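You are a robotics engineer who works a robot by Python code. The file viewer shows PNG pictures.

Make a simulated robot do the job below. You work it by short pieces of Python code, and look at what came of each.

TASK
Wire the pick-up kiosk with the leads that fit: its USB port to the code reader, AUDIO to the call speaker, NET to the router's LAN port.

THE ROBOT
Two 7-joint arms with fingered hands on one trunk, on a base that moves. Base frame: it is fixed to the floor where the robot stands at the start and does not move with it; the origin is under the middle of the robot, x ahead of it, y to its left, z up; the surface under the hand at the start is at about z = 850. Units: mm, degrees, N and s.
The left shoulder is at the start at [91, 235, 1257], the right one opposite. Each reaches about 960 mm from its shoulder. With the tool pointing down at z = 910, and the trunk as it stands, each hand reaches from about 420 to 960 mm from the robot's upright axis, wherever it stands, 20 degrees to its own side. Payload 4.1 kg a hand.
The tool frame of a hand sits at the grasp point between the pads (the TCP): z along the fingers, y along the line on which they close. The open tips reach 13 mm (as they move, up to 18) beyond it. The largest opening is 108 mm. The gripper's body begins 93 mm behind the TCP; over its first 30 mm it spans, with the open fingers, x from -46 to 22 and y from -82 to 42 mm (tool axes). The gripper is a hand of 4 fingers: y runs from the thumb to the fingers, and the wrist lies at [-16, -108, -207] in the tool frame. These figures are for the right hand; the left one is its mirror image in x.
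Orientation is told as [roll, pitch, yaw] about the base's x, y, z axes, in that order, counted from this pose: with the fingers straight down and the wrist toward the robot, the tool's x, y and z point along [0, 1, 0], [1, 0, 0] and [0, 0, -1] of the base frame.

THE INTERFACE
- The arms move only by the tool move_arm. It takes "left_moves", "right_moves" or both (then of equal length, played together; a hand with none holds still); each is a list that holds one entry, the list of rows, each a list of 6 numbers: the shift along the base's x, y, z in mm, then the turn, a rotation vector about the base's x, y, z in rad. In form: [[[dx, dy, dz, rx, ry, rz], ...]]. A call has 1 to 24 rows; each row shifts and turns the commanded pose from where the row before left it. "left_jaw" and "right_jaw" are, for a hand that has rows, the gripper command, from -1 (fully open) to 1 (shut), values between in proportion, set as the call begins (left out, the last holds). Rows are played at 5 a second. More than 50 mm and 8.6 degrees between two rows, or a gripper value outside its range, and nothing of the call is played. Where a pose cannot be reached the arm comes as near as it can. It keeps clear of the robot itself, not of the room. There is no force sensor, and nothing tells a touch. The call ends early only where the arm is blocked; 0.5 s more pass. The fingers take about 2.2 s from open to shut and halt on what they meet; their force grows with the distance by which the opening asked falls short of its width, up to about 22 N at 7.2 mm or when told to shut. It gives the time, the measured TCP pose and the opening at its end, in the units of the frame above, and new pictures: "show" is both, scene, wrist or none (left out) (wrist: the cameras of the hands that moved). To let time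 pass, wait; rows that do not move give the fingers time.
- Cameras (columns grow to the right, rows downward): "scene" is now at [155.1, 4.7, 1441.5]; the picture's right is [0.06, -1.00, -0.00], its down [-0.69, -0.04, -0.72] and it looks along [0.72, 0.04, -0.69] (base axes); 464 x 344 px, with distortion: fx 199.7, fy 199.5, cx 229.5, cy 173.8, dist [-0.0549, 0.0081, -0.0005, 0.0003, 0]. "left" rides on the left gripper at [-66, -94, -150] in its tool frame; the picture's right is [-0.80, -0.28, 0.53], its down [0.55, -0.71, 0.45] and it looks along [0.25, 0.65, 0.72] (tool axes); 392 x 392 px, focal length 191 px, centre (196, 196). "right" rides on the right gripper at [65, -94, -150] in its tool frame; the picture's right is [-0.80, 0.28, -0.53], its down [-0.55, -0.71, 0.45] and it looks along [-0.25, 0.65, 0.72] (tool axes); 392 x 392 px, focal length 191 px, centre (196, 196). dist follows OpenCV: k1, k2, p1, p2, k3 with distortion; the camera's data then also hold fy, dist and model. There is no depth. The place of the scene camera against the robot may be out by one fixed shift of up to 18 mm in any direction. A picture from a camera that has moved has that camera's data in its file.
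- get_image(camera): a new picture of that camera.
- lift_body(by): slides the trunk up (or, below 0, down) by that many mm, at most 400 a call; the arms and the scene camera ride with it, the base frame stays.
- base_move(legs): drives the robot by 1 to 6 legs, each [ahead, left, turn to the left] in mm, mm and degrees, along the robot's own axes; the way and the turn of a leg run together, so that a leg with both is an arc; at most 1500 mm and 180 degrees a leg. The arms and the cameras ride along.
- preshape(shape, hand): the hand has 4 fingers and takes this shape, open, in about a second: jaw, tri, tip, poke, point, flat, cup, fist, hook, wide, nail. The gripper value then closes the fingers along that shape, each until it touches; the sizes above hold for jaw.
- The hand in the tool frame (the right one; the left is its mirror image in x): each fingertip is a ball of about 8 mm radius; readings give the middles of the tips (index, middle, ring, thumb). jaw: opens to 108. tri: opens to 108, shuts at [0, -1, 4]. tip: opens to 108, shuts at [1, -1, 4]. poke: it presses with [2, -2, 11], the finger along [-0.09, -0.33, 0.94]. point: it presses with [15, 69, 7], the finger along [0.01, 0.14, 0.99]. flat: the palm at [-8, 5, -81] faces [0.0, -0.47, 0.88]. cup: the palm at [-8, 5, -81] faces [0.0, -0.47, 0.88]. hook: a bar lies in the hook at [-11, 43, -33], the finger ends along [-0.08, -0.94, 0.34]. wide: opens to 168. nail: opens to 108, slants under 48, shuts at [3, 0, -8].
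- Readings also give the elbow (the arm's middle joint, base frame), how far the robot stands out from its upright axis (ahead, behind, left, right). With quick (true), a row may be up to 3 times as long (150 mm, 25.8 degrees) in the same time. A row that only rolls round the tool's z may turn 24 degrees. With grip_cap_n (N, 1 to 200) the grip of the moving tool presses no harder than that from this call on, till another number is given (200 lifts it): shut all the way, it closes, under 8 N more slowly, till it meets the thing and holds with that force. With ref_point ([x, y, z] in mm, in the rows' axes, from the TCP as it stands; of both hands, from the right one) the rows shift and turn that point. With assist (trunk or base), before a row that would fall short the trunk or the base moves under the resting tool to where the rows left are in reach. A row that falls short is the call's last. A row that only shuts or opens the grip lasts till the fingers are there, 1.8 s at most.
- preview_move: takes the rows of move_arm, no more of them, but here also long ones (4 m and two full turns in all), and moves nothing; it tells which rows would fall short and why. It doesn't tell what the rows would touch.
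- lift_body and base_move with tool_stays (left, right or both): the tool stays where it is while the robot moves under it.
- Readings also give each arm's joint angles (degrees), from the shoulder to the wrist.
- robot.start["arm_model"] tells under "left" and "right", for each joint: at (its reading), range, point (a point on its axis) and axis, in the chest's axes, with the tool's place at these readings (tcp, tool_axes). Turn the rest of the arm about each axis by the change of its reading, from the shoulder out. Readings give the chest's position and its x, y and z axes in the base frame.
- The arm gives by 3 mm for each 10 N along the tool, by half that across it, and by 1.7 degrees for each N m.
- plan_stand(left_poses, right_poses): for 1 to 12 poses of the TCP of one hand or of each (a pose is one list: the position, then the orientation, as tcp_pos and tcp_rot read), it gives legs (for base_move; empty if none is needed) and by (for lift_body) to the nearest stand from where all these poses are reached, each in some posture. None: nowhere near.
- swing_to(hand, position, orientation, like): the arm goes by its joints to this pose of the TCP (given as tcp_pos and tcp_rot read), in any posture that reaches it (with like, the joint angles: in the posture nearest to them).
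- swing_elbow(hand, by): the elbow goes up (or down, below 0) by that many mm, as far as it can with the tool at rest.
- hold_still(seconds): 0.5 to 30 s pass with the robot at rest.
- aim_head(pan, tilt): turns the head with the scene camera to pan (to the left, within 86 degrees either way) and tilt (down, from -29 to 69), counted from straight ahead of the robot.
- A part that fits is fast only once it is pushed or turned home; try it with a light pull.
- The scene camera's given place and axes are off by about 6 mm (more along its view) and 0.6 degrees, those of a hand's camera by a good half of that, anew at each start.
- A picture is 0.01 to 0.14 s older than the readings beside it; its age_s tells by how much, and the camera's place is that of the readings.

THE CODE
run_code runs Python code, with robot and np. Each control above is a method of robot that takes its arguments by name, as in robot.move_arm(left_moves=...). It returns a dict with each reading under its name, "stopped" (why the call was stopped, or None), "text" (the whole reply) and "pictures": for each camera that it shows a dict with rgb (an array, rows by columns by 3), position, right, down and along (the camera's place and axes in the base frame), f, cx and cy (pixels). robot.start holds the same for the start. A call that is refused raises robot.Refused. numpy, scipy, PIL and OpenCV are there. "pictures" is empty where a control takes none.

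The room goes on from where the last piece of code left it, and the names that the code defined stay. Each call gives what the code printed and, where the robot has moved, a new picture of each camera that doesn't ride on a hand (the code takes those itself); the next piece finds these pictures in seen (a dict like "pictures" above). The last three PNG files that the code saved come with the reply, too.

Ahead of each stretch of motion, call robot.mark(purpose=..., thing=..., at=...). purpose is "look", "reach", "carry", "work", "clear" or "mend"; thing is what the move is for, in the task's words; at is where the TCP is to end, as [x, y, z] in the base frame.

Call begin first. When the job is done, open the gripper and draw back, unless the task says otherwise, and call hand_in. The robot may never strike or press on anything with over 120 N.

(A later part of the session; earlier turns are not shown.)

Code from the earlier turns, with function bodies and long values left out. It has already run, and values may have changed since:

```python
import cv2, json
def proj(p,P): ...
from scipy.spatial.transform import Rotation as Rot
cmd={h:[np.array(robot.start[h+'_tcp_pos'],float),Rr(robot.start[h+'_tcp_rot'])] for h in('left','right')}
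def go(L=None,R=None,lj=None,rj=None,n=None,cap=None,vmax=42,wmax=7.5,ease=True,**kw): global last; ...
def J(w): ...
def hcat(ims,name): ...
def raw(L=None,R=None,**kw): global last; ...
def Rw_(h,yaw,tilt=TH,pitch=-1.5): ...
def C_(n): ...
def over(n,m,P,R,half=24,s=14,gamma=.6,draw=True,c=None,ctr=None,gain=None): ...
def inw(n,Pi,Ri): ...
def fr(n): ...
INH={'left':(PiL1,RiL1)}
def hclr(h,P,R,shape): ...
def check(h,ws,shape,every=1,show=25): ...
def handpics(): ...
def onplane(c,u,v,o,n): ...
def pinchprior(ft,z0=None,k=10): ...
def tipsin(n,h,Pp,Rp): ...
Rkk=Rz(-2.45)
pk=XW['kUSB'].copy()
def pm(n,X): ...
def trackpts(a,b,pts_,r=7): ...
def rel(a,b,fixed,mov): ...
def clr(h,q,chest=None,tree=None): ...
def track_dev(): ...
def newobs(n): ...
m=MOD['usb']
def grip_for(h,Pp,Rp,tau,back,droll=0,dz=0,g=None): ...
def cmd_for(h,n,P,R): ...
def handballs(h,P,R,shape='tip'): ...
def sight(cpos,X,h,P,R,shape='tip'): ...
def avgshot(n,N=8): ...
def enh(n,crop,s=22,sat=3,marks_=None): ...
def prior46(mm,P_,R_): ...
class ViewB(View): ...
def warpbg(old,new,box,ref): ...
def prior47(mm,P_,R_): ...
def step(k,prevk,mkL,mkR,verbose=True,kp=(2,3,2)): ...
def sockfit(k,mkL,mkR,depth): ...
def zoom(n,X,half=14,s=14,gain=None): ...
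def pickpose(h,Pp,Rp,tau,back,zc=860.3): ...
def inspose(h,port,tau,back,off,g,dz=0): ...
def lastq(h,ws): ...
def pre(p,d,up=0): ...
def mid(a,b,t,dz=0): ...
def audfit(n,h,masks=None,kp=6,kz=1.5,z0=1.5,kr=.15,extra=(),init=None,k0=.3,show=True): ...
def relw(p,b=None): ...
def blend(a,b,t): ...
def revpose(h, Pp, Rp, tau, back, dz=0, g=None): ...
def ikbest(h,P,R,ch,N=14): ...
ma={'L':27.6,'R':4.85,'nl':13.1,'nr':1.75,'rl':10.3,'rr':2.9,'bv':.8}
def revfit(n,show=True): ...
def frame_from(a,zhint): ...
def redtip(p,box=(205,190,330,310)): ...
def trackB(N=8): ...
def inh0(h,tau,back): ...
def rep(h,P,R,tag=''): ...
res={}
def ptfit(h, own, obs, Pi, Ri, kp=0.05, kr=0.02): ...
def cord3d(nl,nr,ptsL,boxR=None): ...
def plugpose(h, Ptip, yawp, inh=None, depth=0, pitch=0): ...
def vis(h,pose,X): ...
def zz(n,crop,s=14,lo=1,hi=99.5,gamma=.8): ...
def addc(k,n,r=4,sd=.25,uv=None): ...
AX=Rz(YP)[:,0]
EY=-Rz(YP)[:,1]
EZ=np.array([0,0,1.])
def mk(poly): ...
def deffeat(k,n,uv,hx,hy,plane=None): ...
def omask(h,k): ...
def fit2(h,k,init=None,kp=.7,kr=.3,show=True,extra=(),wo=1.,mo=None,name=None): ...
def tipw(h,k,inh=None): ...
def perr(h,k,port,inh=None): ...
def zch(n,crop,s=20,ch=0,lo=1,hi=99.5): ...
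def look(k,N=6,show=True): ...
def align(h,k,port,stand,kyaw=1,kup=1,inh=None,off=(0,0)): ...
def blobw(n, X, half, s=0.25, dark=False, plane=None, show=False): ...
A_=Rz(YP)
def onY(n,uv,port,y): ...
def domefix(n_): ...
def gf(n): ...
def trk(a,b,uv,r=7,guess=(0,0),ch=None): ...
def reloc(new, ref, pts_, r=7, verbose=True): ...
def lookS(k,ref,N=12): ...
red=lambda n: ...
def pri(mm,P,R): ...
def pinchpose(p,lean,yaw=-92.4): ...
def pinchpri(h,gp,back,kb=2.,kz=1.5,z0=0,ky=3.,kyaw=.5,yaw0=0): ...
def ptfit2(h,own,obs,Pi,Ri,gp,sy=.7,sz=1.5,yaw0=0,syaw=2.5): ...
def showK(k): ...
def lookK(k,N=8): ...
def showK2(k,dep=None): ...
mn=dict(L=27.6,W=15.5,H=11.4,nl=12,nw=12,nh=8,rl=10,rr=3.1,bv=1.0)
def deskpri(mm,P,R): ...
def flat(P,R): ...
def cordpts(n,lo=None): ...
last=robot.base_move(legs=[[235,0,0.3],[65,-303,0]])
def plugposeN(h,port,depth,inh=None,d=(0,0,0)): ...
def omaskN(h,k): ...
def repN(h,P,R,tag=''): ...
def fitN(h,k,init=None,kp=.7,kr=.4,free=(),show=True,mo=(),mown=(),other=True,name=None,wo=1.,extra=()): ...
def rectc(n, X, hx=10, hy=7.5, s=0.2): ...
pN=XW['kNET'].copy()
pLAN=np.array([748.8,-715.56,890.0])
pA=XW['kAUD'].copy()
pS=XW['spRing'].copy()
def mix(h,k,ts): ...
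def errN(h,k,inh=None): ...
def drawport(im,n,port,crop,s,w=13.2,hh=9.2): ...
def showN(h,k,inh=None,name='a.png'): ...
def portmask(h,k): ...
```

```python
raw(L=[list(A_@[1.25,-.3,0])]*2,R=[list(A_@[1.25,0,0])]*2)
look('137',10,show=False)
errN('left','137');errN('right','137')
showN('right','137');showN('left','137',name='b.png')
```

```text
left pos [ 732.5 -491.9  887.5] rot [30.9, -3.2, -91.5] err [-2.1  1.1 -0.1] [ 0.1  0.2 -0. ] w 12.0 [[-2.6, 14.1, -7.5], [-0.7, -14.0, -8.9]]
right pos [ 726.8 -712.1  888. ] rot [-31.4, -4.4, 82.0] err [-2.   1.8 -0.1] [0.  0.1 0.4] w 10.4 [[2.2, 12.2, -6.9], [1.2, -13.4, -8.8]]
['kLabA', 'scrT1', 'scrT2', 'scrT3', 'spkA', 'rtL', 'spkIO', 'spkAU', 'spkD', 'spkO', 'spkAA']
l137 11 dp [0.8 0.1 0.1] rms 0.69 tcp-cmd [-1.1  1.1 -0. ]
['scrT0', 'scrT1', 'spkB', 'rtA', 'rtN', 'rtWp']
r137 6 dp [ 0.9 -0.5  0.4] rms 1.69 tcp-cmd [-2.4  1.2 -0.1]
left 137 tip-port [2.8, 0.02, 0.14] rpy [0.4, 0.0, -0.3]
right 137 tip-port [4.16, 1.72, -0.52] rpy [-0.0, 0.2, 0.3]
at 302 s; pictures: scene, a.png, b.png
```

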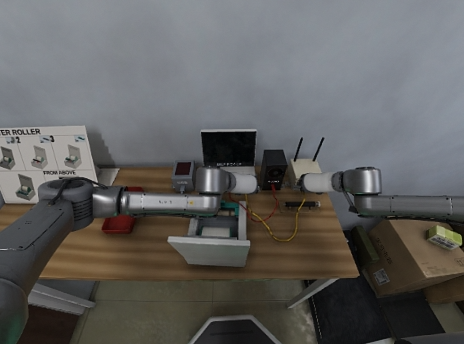

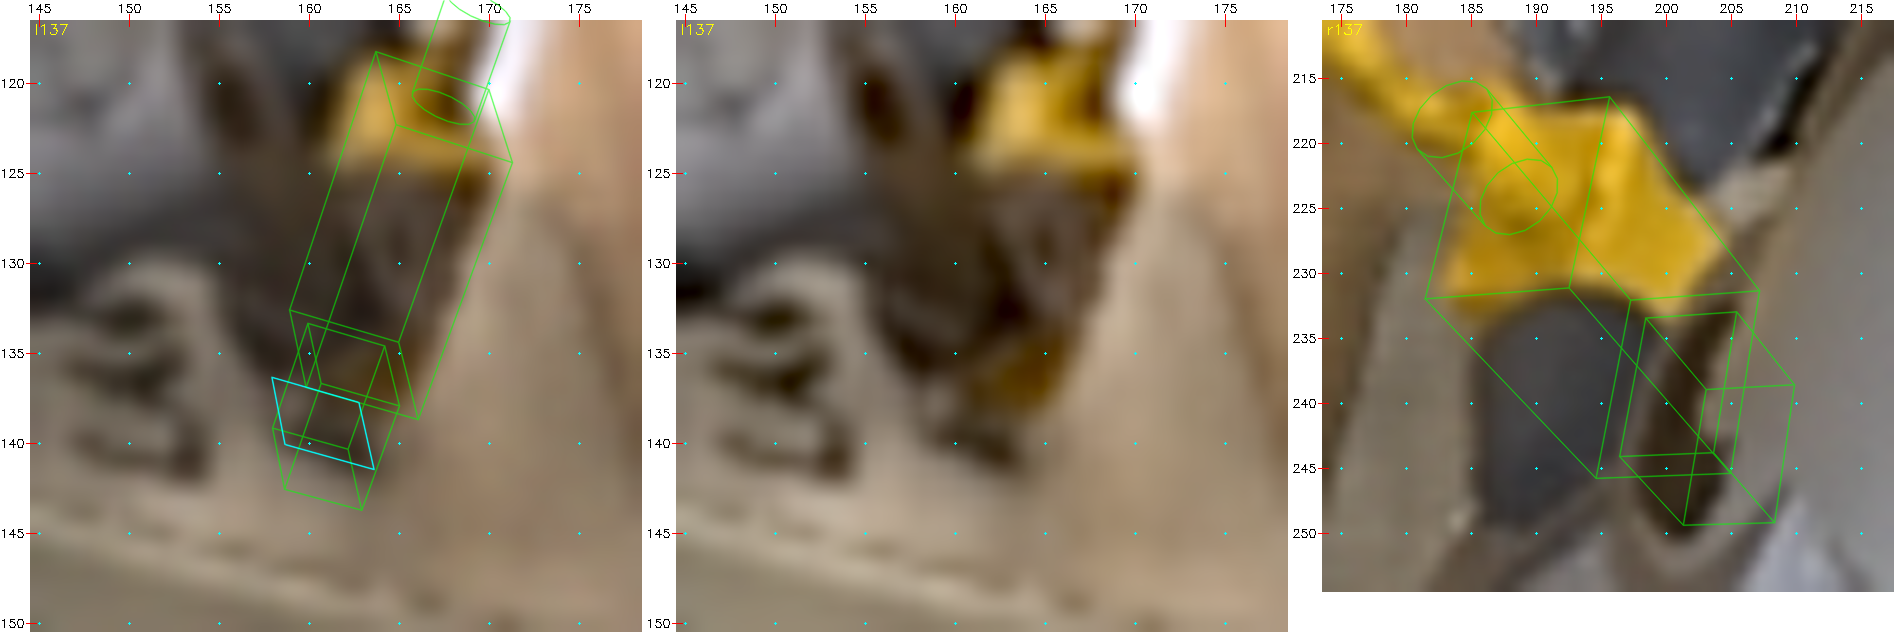

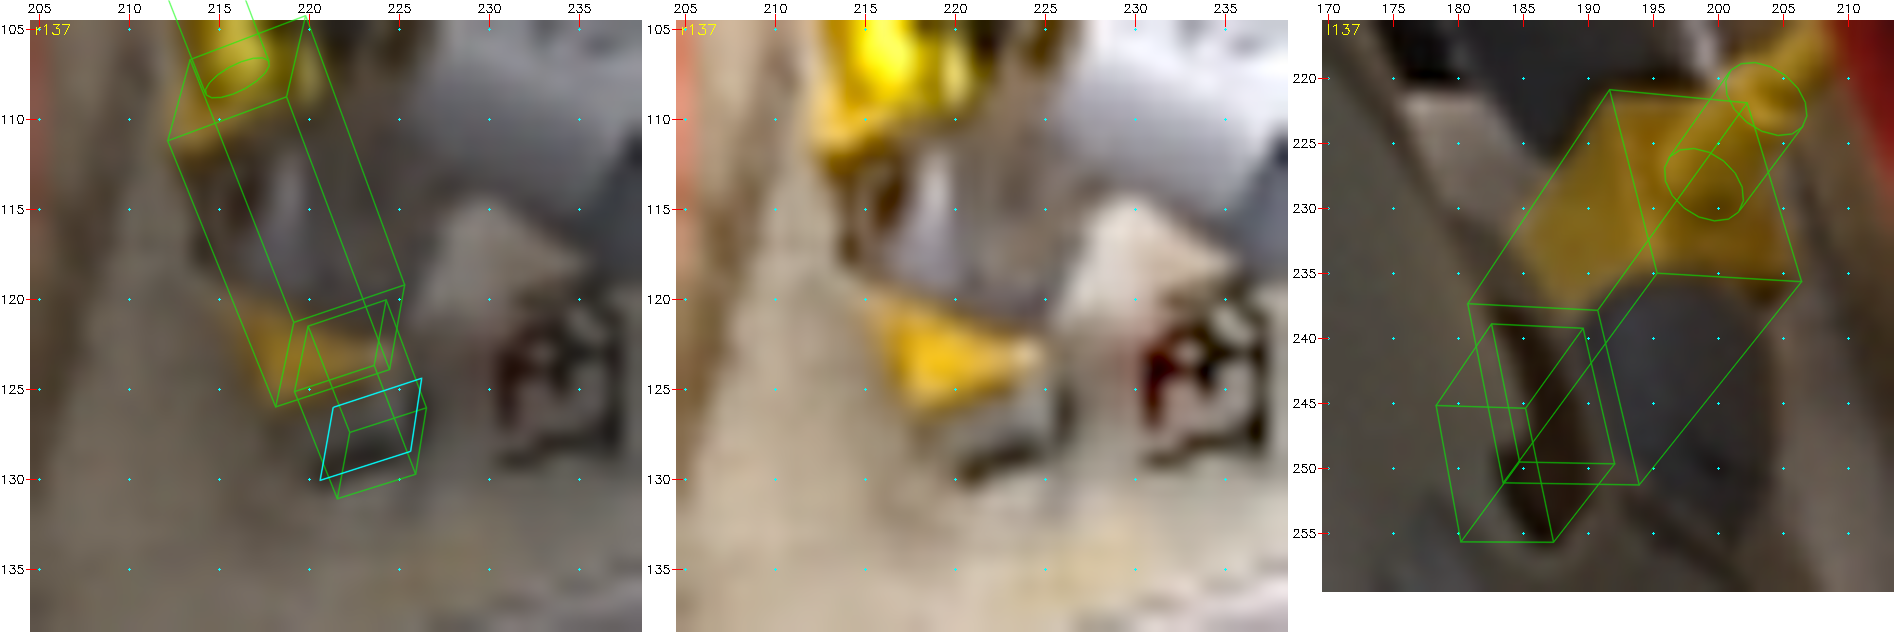

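```python
raw(L=[list(A_@[2.6,0,0])]*3,R=[list(A_@[2.2,-.3,0.1])]*3)
look('138',10,show=False)
errN('left','138');errN('right','138')
def showF(h,k,name):
    oth=('r' if h=='left' else 'l')+k;port=pN if h=='left' else pLAN;u=proj(C_(oth),port-AX*10)[0].round().astype(int);half=17;s=18
    crop=np.array([u[0]-half,u[1]-half,u[0]+half,u[1]+half])
    hcat([over(oth,mn,port,A_,half,s,ctr=port-AX*10),zz(oth,tuple(crop),s,gamma=.7),over(h[0]+k,mn,port,A_,22,13)],name)
showF('right','138','a.png');showF('left','138','b.png')
```

```text
left pos [ 737.5 -492.5  887.6] rot [30.9, -3.1, -91.4] err [-4.9  0.8  0. ] [0.2 0.2 0.1] w 12.3 [[-1.8, 12.9, -7.5], [-0.4, -13.7, -10.2]]
right pos [ 729.4 -714.2  889.4] rot [-31.4, -4.5, 81.9] err [-6.   0.9  1. ] [0.1 0.1 0.3] w 10.8 [[2.2, 12.2, -6.9], [0.8, -13.0, -10.2]]
['kLabA', 'scrT1', 'scrT2', 'scrT3', 'spkA', 'rtL', 'spkIO', 'spkAU', 'spkD', 'spkO', 'spkAA']
l138 11 dp [0.3 1.1 0.5] rms 0.7 tcp-cmd [-4.1  1.1  0.2]
['kLabN', 'scrT0', 'scrT1', 'spkNp', 'rtA', 'rtN', 'rtWp']
r138 7 dp [-0.4 -0.3 -0.3] rms 1.02 tcp-cmd [-7.3  1.6  0.7]
left 138 tip-port [7.64, 0.01, 0.43] rpy [0.4, 0.0, -0.2]
right 138 tip-port [5.85, 0.99, 0.63] rpy [-0.0, 0.2, 0.3]
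at 303 s; pictures: scene, a.png, b.png
```

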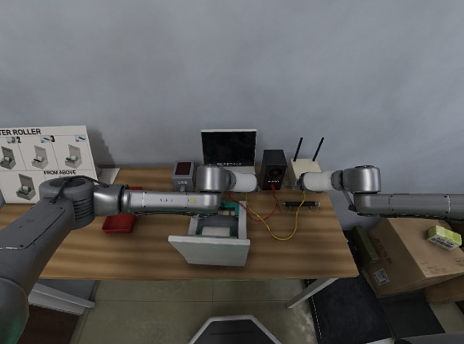

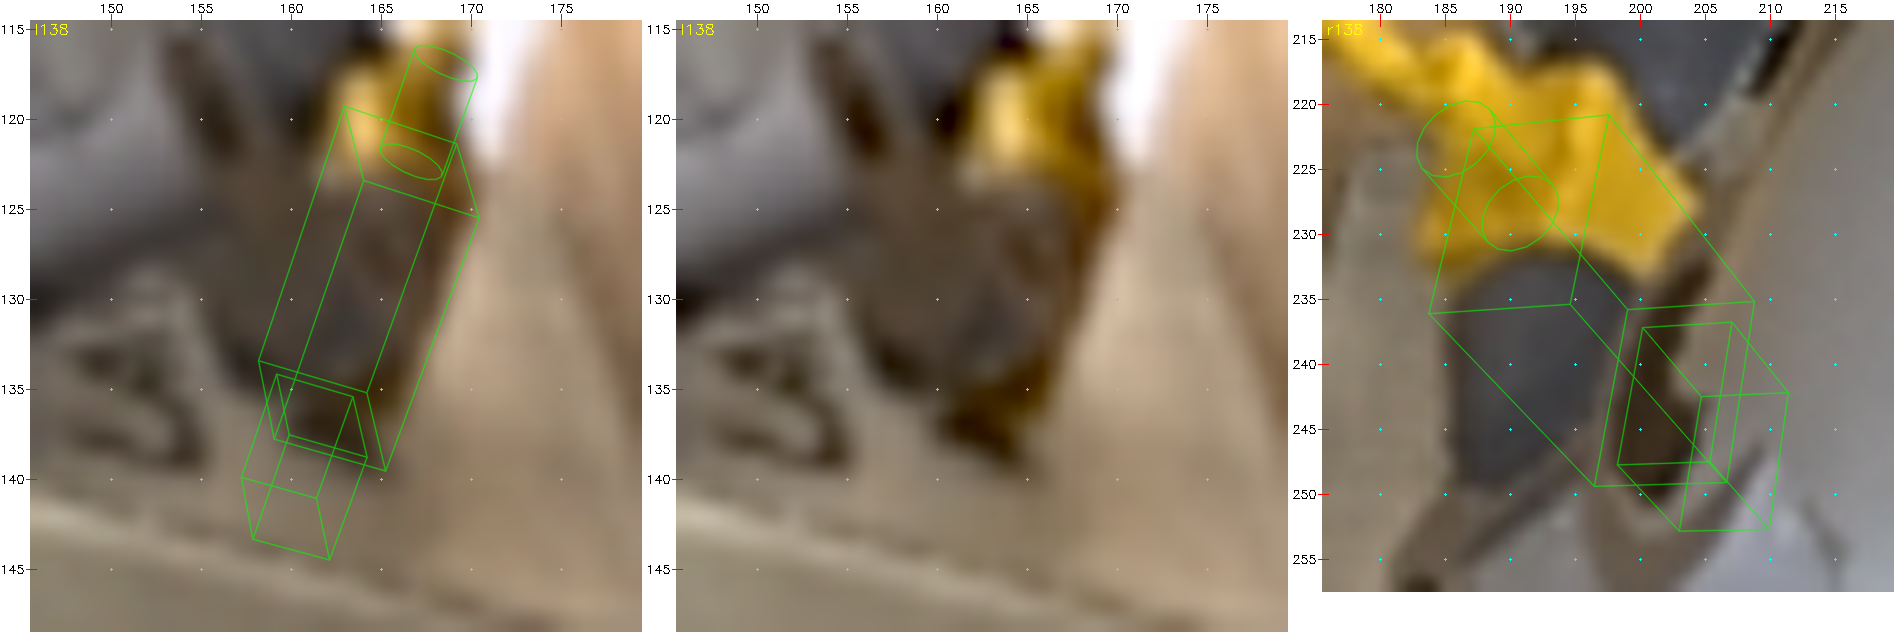

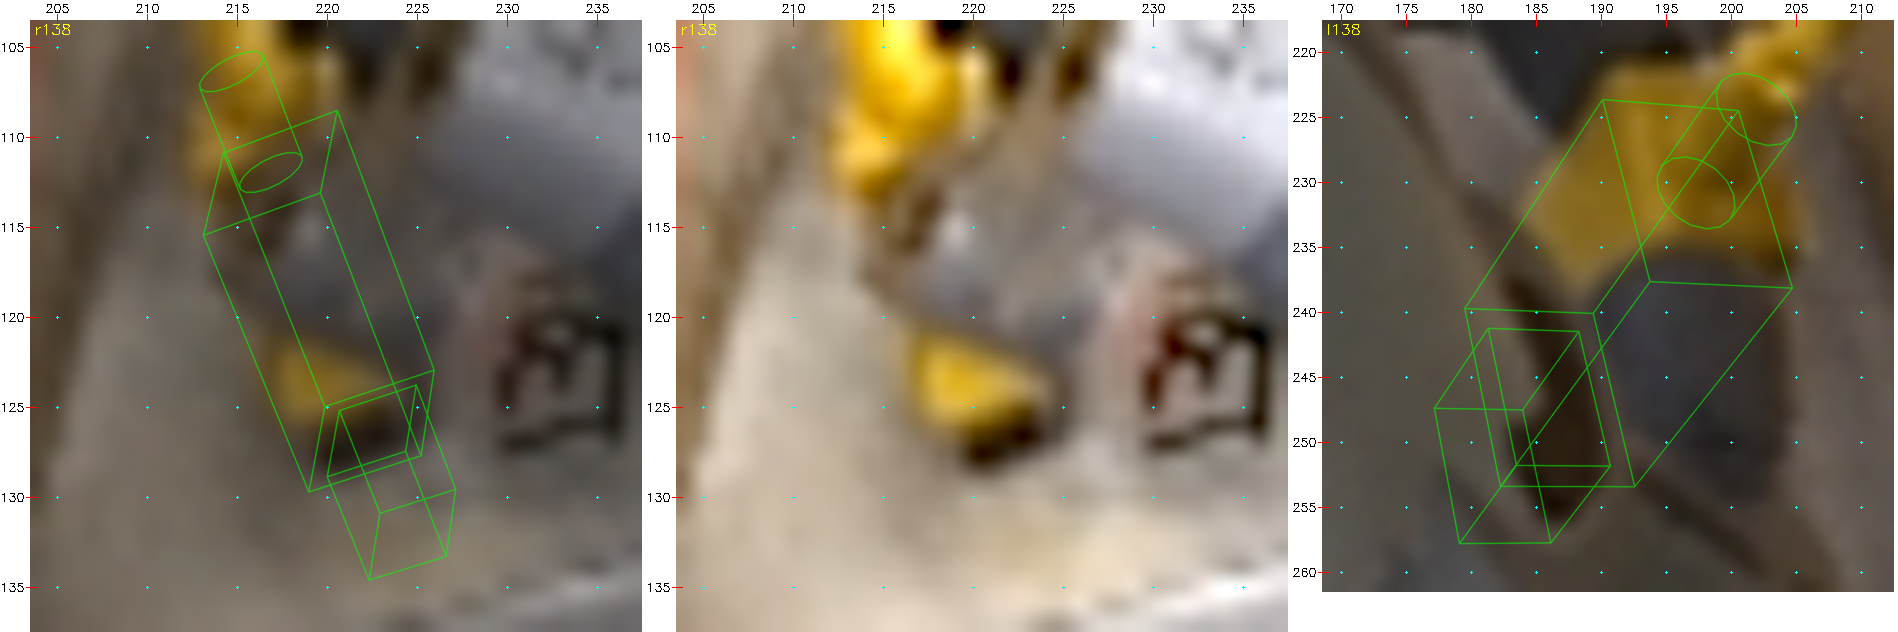

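```python
raw(L=[list(A_@[2.5,0,-.1])]*2,R=[list(A_@[2.5,-.2,-.2])]*2)
look('139',10,show=False)
errN('left','139');errN('right','139')
showF('right','139','a.png');showF('left','139','b.png')
```

```text
left pos [ 743.6 -491.6  887.9] rot [30.9, -3.0, -91.5] err [-3.8  1.9  0.5] [ 0.3  0.2 -0. ] w 12.3 [[-2.5, 13.1, -8.1], [-0.6, -13.7, -9.0]]
right pos [ 734.1 -713.9  889.1] rot [-31.4, -4.5, 82.0] err [-6.2  1.8  1.1] [0.1 0.1 0.4] w 10.9 [[2.2, 12.2, -6.9], [0.8, -13.0, -10.2]]
['kLabA', 'scrT1', 'scrT2', 'scrT3', 'spkA', 'spkIO', 'spkAU', 'spkD', 'spkO', 'spkAA']
l139 10 dp [ 0.  -0.1 -0.1] rms 0.73 tcp-cmd [-3.6  1.3  0.4]
['scrT0', 'scrT1', 'scrT2', 'rtA', 'rtN', 'rtWp']
r139 6 dp [ 0.9 -0.1 -0.5] rms 0.74 tcp-cmd [-6.4  1.9  0.8]
left 139 tip-port [13.12, 0.2, 0.42] rpy [0.4, 0.0, -0.3]
right 139 tip-port [11.77, 0.98, 0.25] rpy [0.0, 0.2, 0.4]
at 304 s; pictures: scene, a.png, b.png
```

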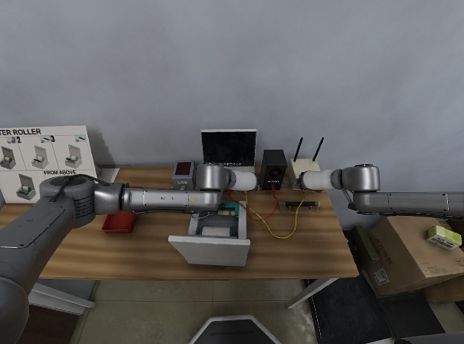

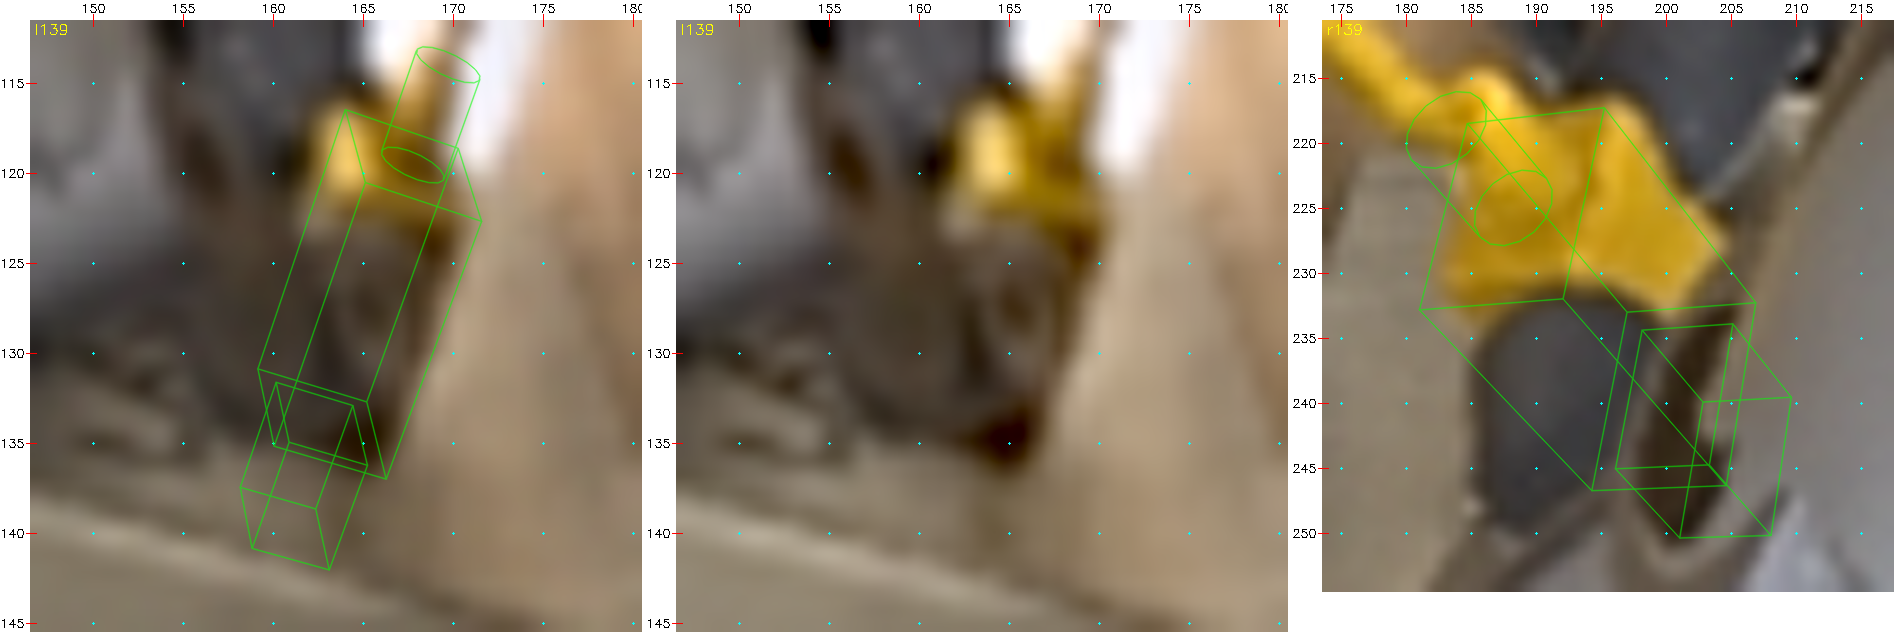

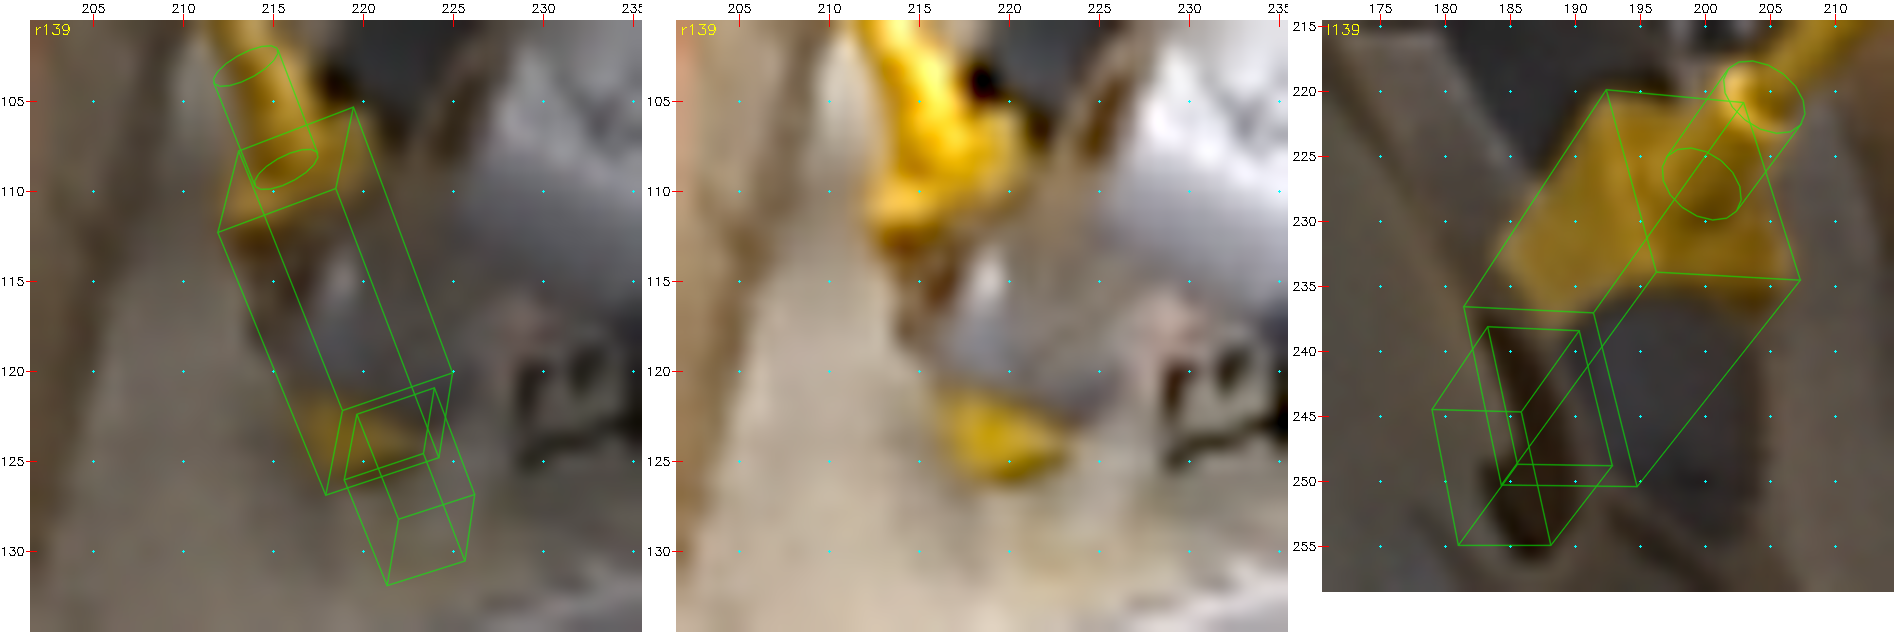

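```python
raw(L=[list(A_@[2,0,0])],R=[list(A_@[2,0,0])])
look('140',6,show=False);errN('left','140');errN('right','140')
raw(L=[list(A_@[-4.3,0,0])]*2,R=[list(A_@[-4.2,0,0])]*2)
look('141',8,show=False);errN('left','141');errN('right','141')
showF('right','141','a.png');showF('left','141','b.png')
```

```text
left pos [ 743.9 -491.5  888. ] rot [30.8, -3.2, -91.5] err [-5.5  2.1  0.6] [ 0.1  0.3 -0.1] w 12.7 [[-2.5, 13.1, -8.1], [-0.9, -13.6, -9.7]]
right pos [ 734.3 -714.1  888.9] rot [-31.4, -4.5, 82.0] err [-8.   1.7  0.9] [0.1 0.1 0.4] w 11.2 [[2.2, 12.2, -6.9], [0.8, -13.0, -10.2]]
['kLabA', 'scrT1', 'scrT2', 'scrT3', 'spkA', 'spkIO', 'spkAU', 'spkD', 'spkO', 'spkAA']
l140 10 dp [-0.  -0.   0.1] rms 0.72 tcp-cmd [-5.3  1.6  0.7]
['scrT0', 'scrT1', 'scrT2', 'rtA', 'rtN', 'rtWp']
r140 6 dp [ 0.7 -0.1 -0.4] rms 0.73 tcp-cmd [-8.2  1.7  0.6]
left 140 tip-port [13.36, 0.34, 0.63] rpy [0.2, 0.0, -0.3]
right 140 tip-port [11.89, 0.77, 0.13] rpy [0.1, 0.2, 0.4]
left pos [ 741.7 -490.5  887.4] rot [30.9, -3.1, -91.4] err [0.9 2.7 0. ] [0.2 0.2 0.1] w 11.7 [[-2.5, 13.1, -8.1], [-0.5, -13.5, -9.7]]
right pos [ 733.6 -713.5  888.7] rot [-31.5, -4.4, 81.9] err [-0.3  2.   0.7] [0.  0.  0.3] w 10.8 [[2.2, 12.2, -6.9], [0.8, -13.0, -10.2]]
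['kLabA', 'scrT1', 'scrT2', 'scrT3', 'spkA', 'rtL', 'spkIO', 'spkAU', 'spkD', 'spkO', 'spkAA']
l141 11 dp [ 0.6 -0.5 -0.1] rms 0.74 tcp-cmd [ 2.1  1.6 -0.3]
['scrT0', 'scrT1', 'scrT2', 'rtA', 'rtN', 'rtWp']
r141 6 dp [ 1.1 -0.8 -0.7] rms 0.57 tcp-cmd [ 0.   1.7 -0.8]
left 141 tip-port [12.15, 0.77, -0.28] rpy [0.4, -0.0, -0.2]
right 141 tip-port [11.77, 1.0, -1.2] rpy [-0.1, 0.0, 0.3]
at 306 s; pictures: scene, a.png, b.png
```

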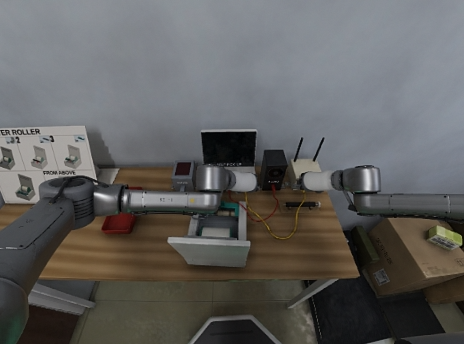

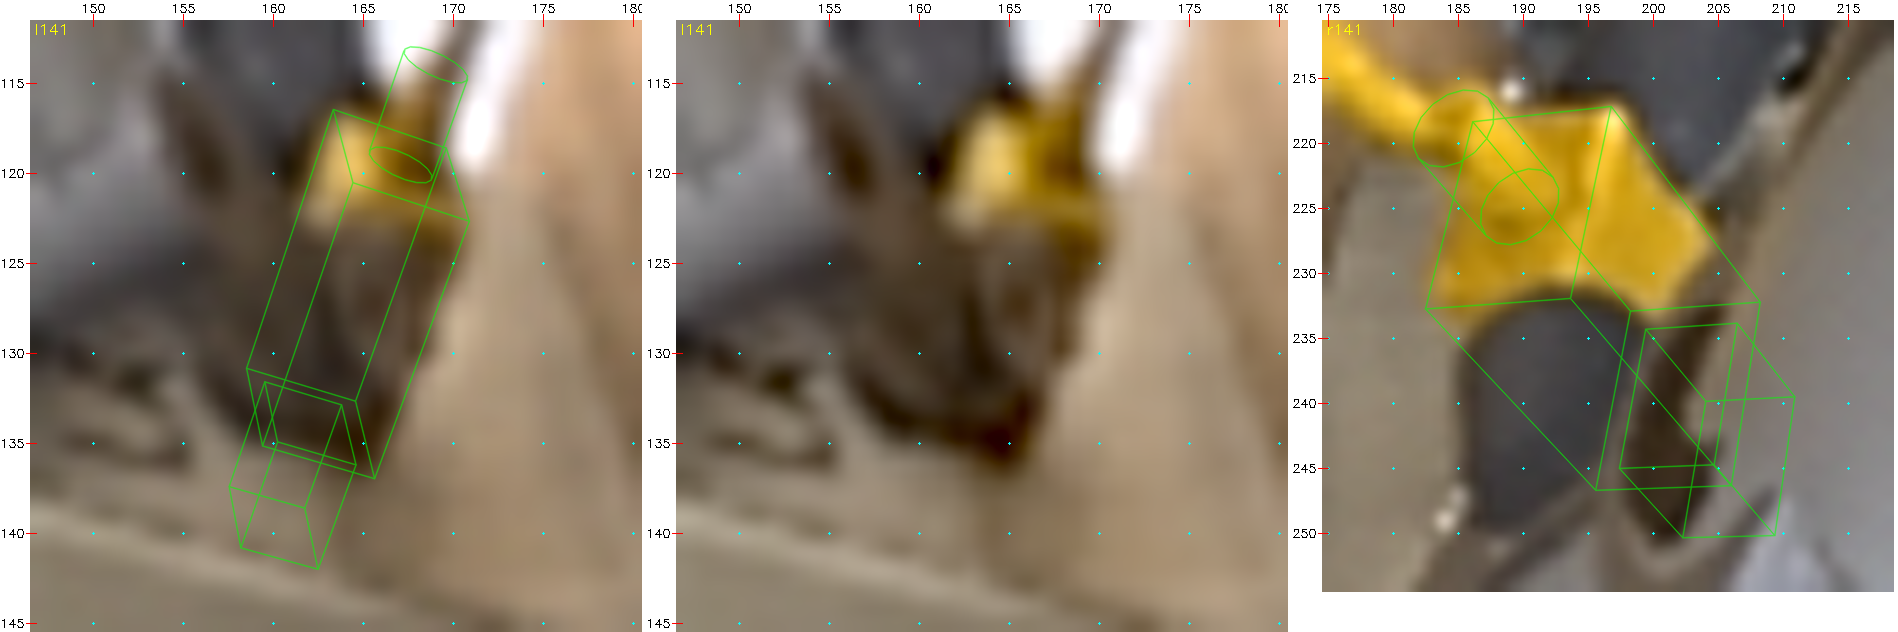

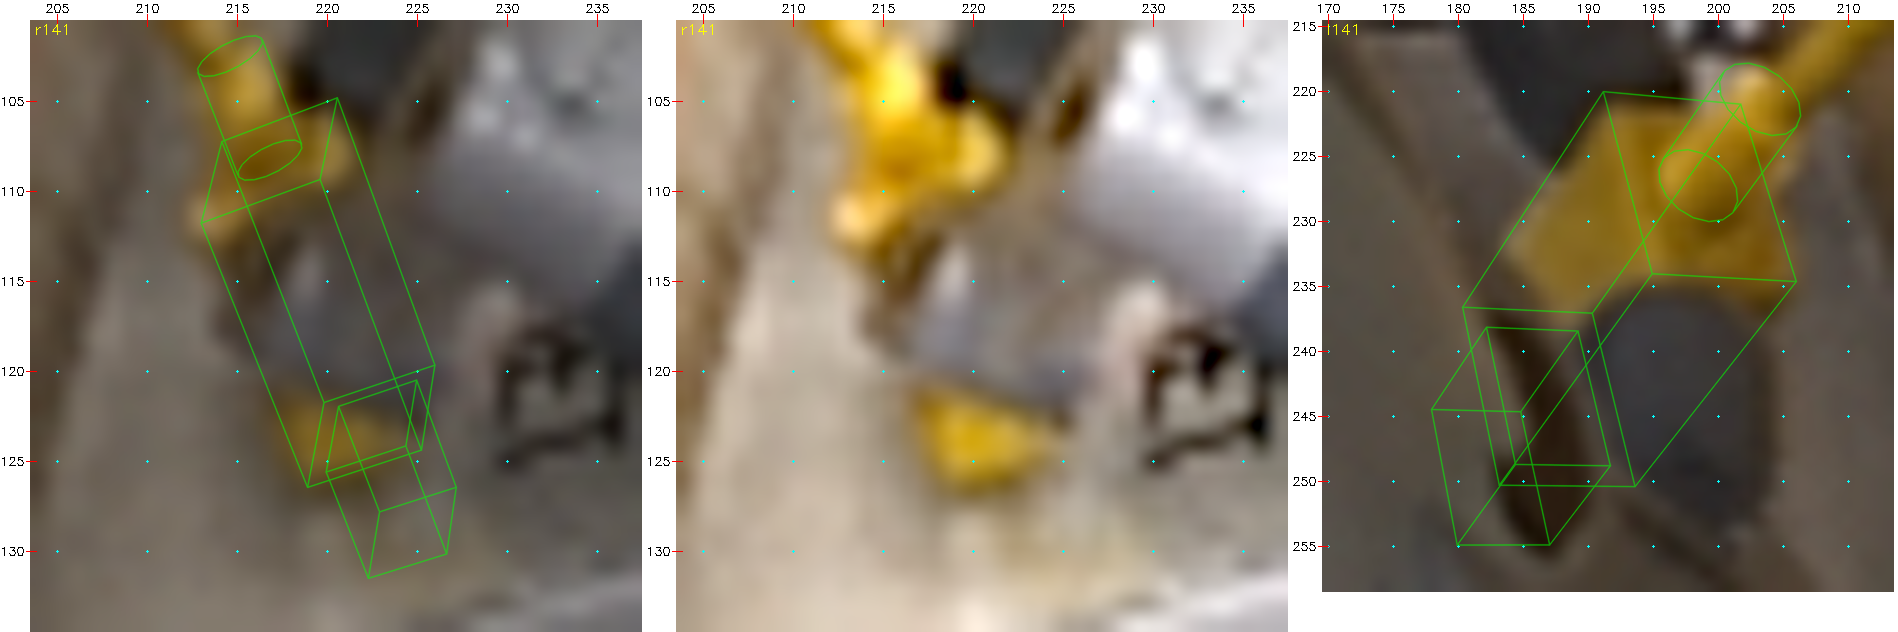

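```python
robot.mark(purpose='clear',thing='NET lead plugs (kiosk NET and router LAN)',at=[735,-492,1005])
raw(L=[list(A_@[1,0,0]),[0,0,0],[0,0,0]],R=[list(A_@[1.8,0,0]),[0,0,0],[0,0,0]],left_jaw=J(32),right_jaw=J(32))
print(last['left_width'],last['right_width'])
PL,RL=cmd['left'];PR,RR=cmd['right']
wl=[(PL+[-7,0,28],RL),(PL+[-8,0,75],blend(RL,Rw_('left',-2,20),.6)),(PL+[-8,0,135],Rw_('left',-2,20))]
wr=[(PR+[-7,0,28],RR),(PR+[-12,0,75],RR),(PR+[-20,0,135],RR)]
print(Rw_('left',-2,20),RL)
check('left',wl,'nail');check('right',wr,'nail')
look('142')
```

```text
left pos [ 740.8 -491.7  886.7] rot [30.8, -3.1, -91.5] err [-1.   1.6 -0.7] [ 0.2  0.3 -0.1] w 29.4 [[-2.3, 22.4, -8.2], [0.3, -21.9, -8.9]]
right pos [ 734.1 -715.1  887. ] rot [-31.4, -4.3, 81.7] err [-1.6  0.4 -1. ] [-0.1  0.1  0.1] w 30.7 [[1.5, 23.2, -8.5], [-0.3, -22.1, -9.3]]
29.4 30.7
[[ 0.   1.   0. ]
 [ 0.9 -0.   0.3]
 [ 0.3  0.  -0.9]] [[ 0.9 -0.   0.5]
 [ 0.  -1.  -0.1]
 [ 0.5  0.1 -0.9]]
0 [ 735. -493.  912.] e 0 m 41 lid 29 ez [ 511.  -59. 1109.] {'kiosk': (20, 0)}
1 [ 735. -493.  925.] e 0 m 39 lid 15 ez [ 497.  -70. 1086.] {'kiosk': (19, 0)}
2 [ 734. -493.  934.] e 0 m 39 lid 9 ez [ 496.  -79. 1080.] {'kiosk': (18, 0)}
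3 [ 734. -493.  940.] e 0 m 39 lid 5 ez [ 502.  -87. 1084.] {'kiosk': (18, 0)}
4 [ 734. -493.  944.] e 0 m 39 lid 6 ez [ 512.  -95. 1094.] {'kiosk': (19, 0)}
5 [ 734. -493.  948.] e 0 m 39 lid 11 ez [ 526. -104. 1109.] {'kiosk': (21, 0)}
6 [ 734. -493.  952.] e 0 m 39 lid 20 ez [ 544. -114. 1133.] {'kiosk': (23, 0), 'speaker': (23, 2)}
7 [ 734. -493.  958.] e 0 m 38 lid 22 ez [ 565. -127. 1170.] {'speaker': (21, 2)}
8 [ 734. -493.  967.] e 0 m 35 lid 24 ez [ 586. -146. 1217.] {'speaker': (21, 2)}
9 [ 734. -493.  977.] e 0 m 33 lid 28 ez [ 599. -169. 1263.] {}
10 [ 734. -493.  989.] e 0 m 32 lid 37 ez [ 604. -193. 1304.] {}
11 [ 734. -493. 1002.] e 0 m 32 lid 51 ez [ 604. -215. 1339.] {}
12 [ 734. -493. 1016.] e 0 m 32 lid 70 ez [ 601. -235. 1369.] {}
13 [ 734. -493. 1022.] e 0 m 32 lid 79 ez [ 599. -243. 1381.] {}
0 [ 731. -716.  906.] e 0 m 38 lid 308 ez [ 384. -991. 1259.] {'router': (19, 0)}
1 [ 726. -716.  940.] e 0 m 36 lid 308 ez [ 382. -997. 1288.] {}
2 [ 722. -716.  974.] e 0 m 38 lid 308 ez [  376. -1001.  1308.] {}
3 [ 718. -716. 1008.] e 0 m 39 lid 308 ez [  362. -1007.  1315.] {}
4 [ 716. -716. 1023.] e 0 m 39 lid 308 ez [  355. -1010.  1314.] {}
['kLabA', 'scrT1', 'scrT2', 'scrT3', 'spkA', 'spkIO', 'spkAU', 'spkD', 'spkO', 'spkAA']
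l142 10 dp [ 0.1 -0.2  0. ] rms 0.75 tcp-cmd [-0.1  1.  -0.7]
['scrT0', 'scrT1', 'scrT2', 'rtA', 'rtN']
r142 5 dp [ 1.5 -0.2 -0.3] rms 0.85 tcp-cmd [-0.1  0.1 -0.9]
at 307 s; pictures: scene, a.png
```

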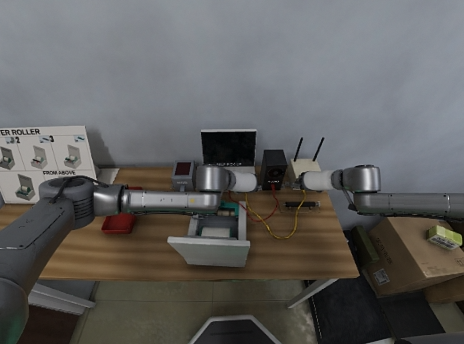

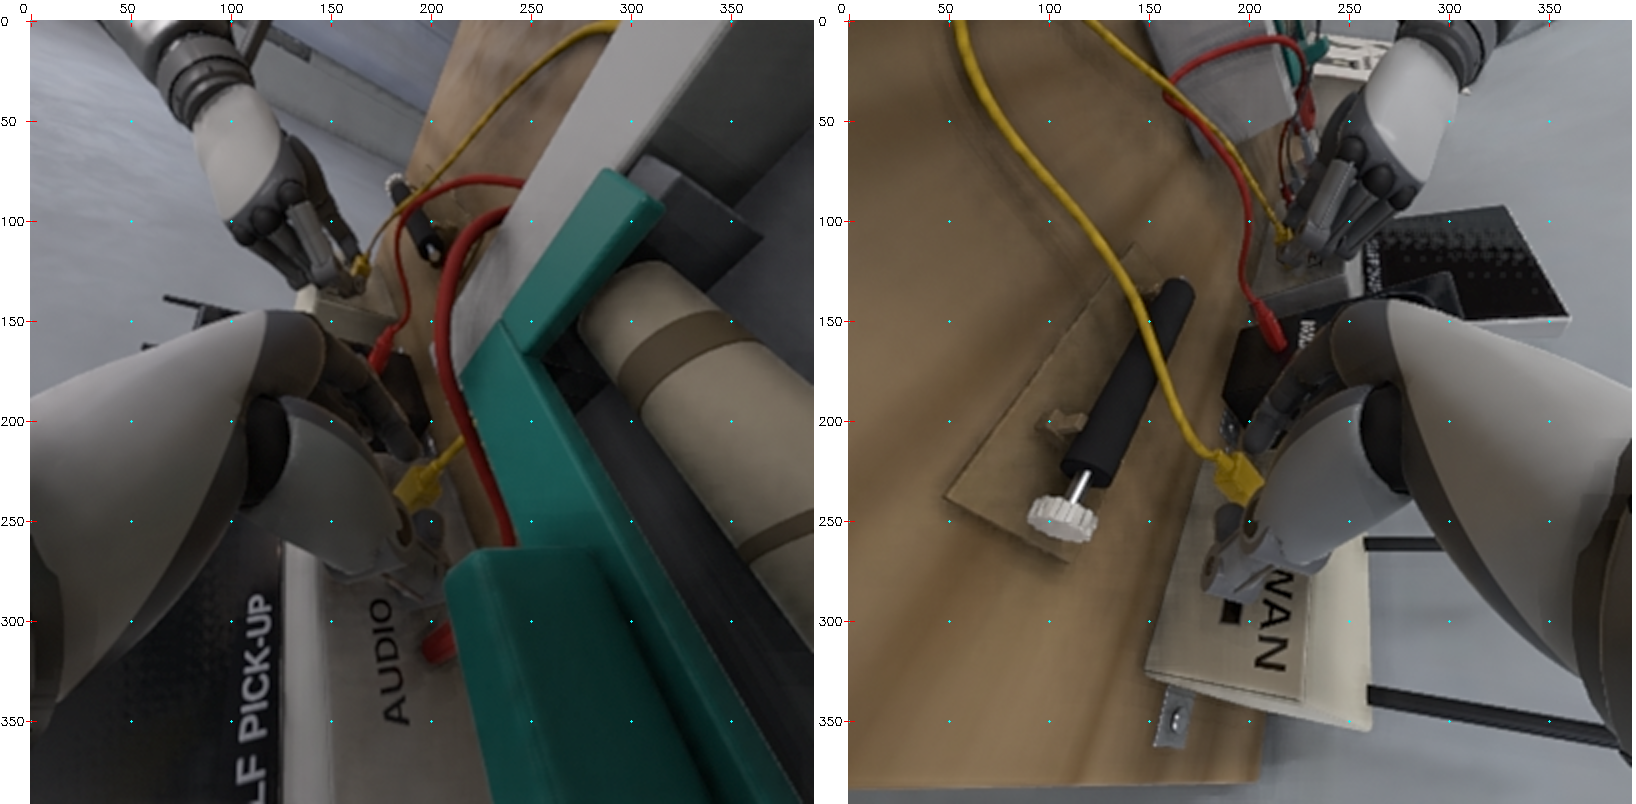

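```python
for yw in (-91.4,-92.4):
    print(np.degrees(Rot.from_matrix(Rw_('left',yw,31)@RL.T).as_rotvec()))
R20=Rw_('left',-92,20)
wl=[(PL+[-6,0,28],RL),(PL+[-6,0,75],blend(RL,R20,.5)),(PL+[-6,0,135],R20)]
wr=[(PR+[-7,0,28],RR),(PR+[-12,0,75],RR),(PR+[-20,0,135],RR)]
check('left',wl,'nail',show=40);check('right',wr,'nail',show=40)
```

```text
[1.8 0.  0.1]
[ 1.8  0.  -0.9]
0 [ 737. -493.  906.] e 0 m 42 lid 32 ez [ 516.  -59. 1115.] {'kiosk': (18, 0), 'printer': (35, 5)}
1 [ 736. -493.  939.] e 0 m 39 lid 36 ez [ 517.  -61. 1116.] {'kiosk': (21, 0)}
2 [ 736. -493.  973.] e 0 m 37 lid 54 ez [ 533.  -62. 1141.] {}
3 [ 736. -493. 1007.] e 0 m 36 lid 83 ez [ 551.  -61. 1175.] {}
4 [ 736. -493. 1022.] e 0 m 35 lid 99 ez [ 558.  -60. 1193.] {}
0 [ 731. -716.  906.] e 0 m 38 lid 308 ez [ 384. -991. 1259.] {'router': (19, 0)}
1 [ 726. -716.  940.] e 0 m 36 lid 308 ez [ 382. -997. 1288.] {'router': (25, 0)}
2 [ 722. -716.  974.] e 0 m 38 lid 308 ez [  376. -1001.  1308.] {}
3 [ 718. -716. 1008.] e 0 m 39 lid 308 ez [  362. -1007.  1315.] {}
4 [ 716. -716. 1023.] e 0 m 39 lid 308 ez [  355. -1010.  1314.] {}
at 307 s; pictures: none, as the robot has not moved
```

```python
robot.mark(purpose='clear',thing='NET lead plugs (kiosk NET and router LAN)',at=[736,-493,1022])
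go(L=wl,R=wr,vmax=28)
print(last['left_elbow'],last['right_elbow'])
look('143')
```

```text
left n 6 pos [ 735.4 -492.6 1021.2] rot [20.0, -1.4, -91.8] err [-0.4  0.7 -1.2] [ 0.1 -0.   0.2] w 32.2
right n 6 pos [ 713.9 -716.  1023.8] rot [-31.4, -4.3, 81.7] err [-1.8 -0.5  0.8] [-0.1  0.1  0.1] w 33.4
[580.3, -54.4, 1292.8] [362.4, -1004.9, 1369.3]
['kLabA', 'kLabN', 'scrT0', 'scrT1', 'scrT2', 'spkB', 'spkA', 'spkN', 'spkIO', 'spkAU', 'rtW', 'rtA', 'rtN', 'rtWp', 'spkD', 'spkAA']
l143 16 dp [ 0.4 -0.2  1.1] rms 0.87 tcp-cmd [ 0.1  0.3 -0.5]
['kLabU', 'kLabA', 'kLabN', 'scrT0', 'scrT1', 'scrT2', 'scrT3', 'spkU', 'spkS', 'spkB', 'spkA', 'rtL', 'spkN', 'spkIO', 'spkAU', 'rtW', 'rtA', 'rtN', 'rtWp', 'spkD', 'spkAA']
r143 21 dp [ 0.5 -0.1  0.1] rms 0.93 tcp-cmd [-1.9 -0.6  0.3]
at 309 s; pictures: scene, a.png
```

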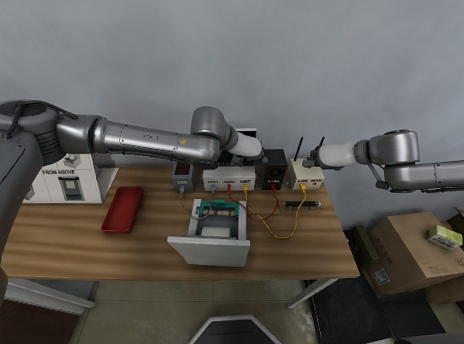

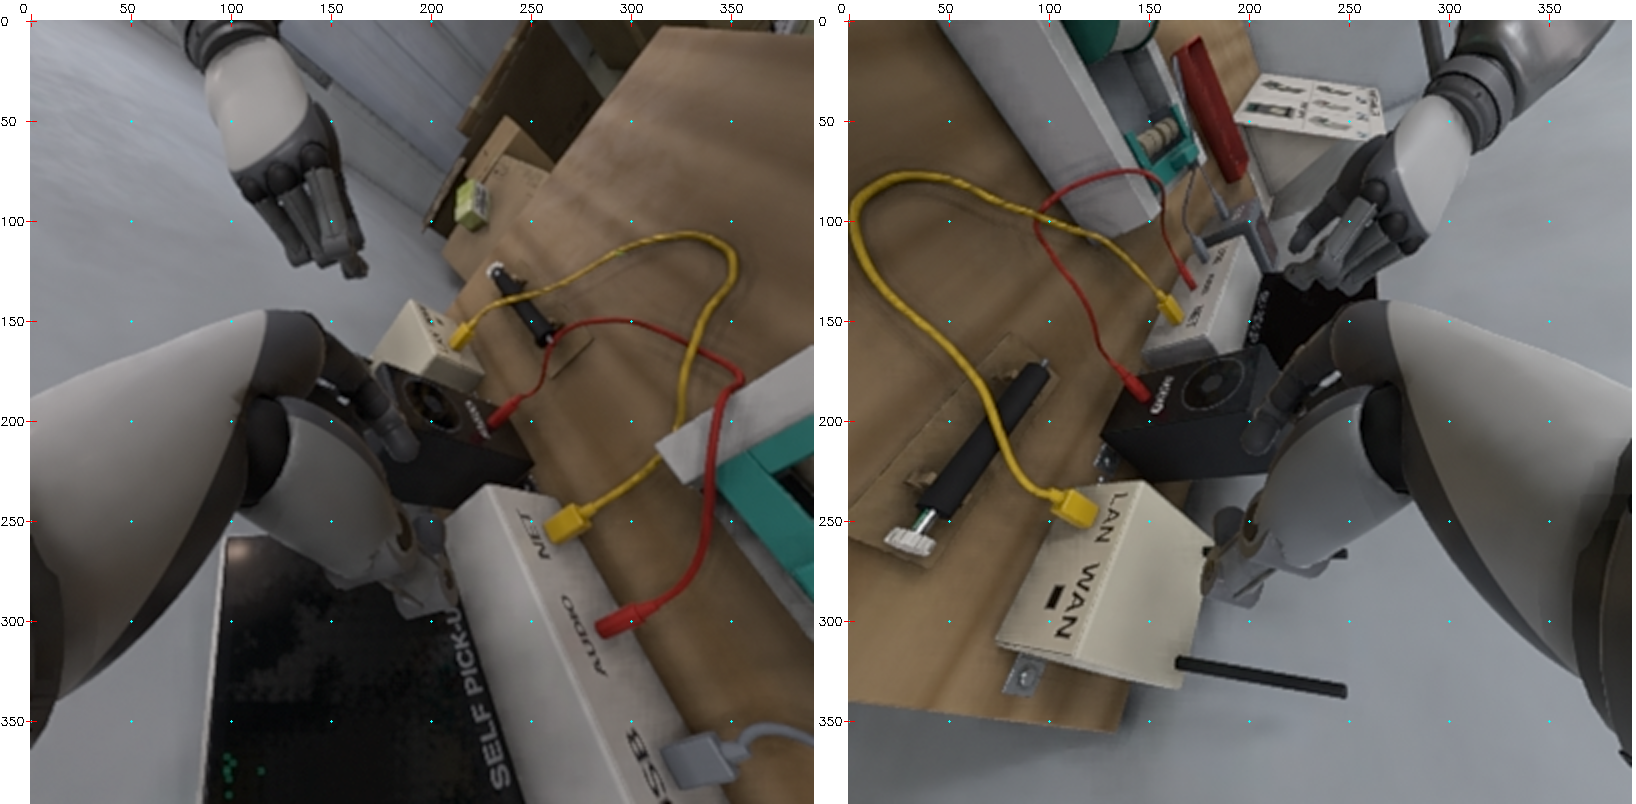

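```python
ims=[over('l143',mn,pN,A_),over('r143',mn,pLAN,A_),over('l143',ma,pA,A_),over('r143',ma,pS,A_),over('l143',m,pk,Rkk,half=28,s=12),over('r143',mn,pN,A_)]
r1=hcat(ims[:2],'a.png');r2=hcat(ims[2:4],'b.png')
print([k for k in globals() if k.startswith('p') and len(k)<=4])
sc=robot.get_image(camera='scene')['pictures']['scene']['rgb']
from PIL import Image
im=Image.fromarray(sc[120:280,150:350].astype(np.uint8)).resize((900,720),Image.LANCZOS)
A1=np.array(im);A2=cv2.resize(ims[4],(720,720))
Image.fromarray(np.hstack([A1,A2[...,:3]])).save('c.png')
```

```text
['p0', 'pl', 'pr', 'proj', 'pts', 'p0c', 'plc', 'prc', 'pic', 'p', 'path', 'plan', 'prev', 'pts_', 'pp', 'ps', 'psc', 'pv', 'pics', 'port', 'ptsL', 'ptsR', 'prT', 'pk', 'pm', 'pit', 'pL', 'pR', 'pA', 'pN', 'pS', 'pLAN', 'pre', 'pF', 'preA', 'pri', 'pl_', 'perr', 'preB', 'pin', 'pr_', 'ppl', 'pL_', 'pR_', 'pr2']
at 309 s; pictures: a.png, b.png, c.png
```

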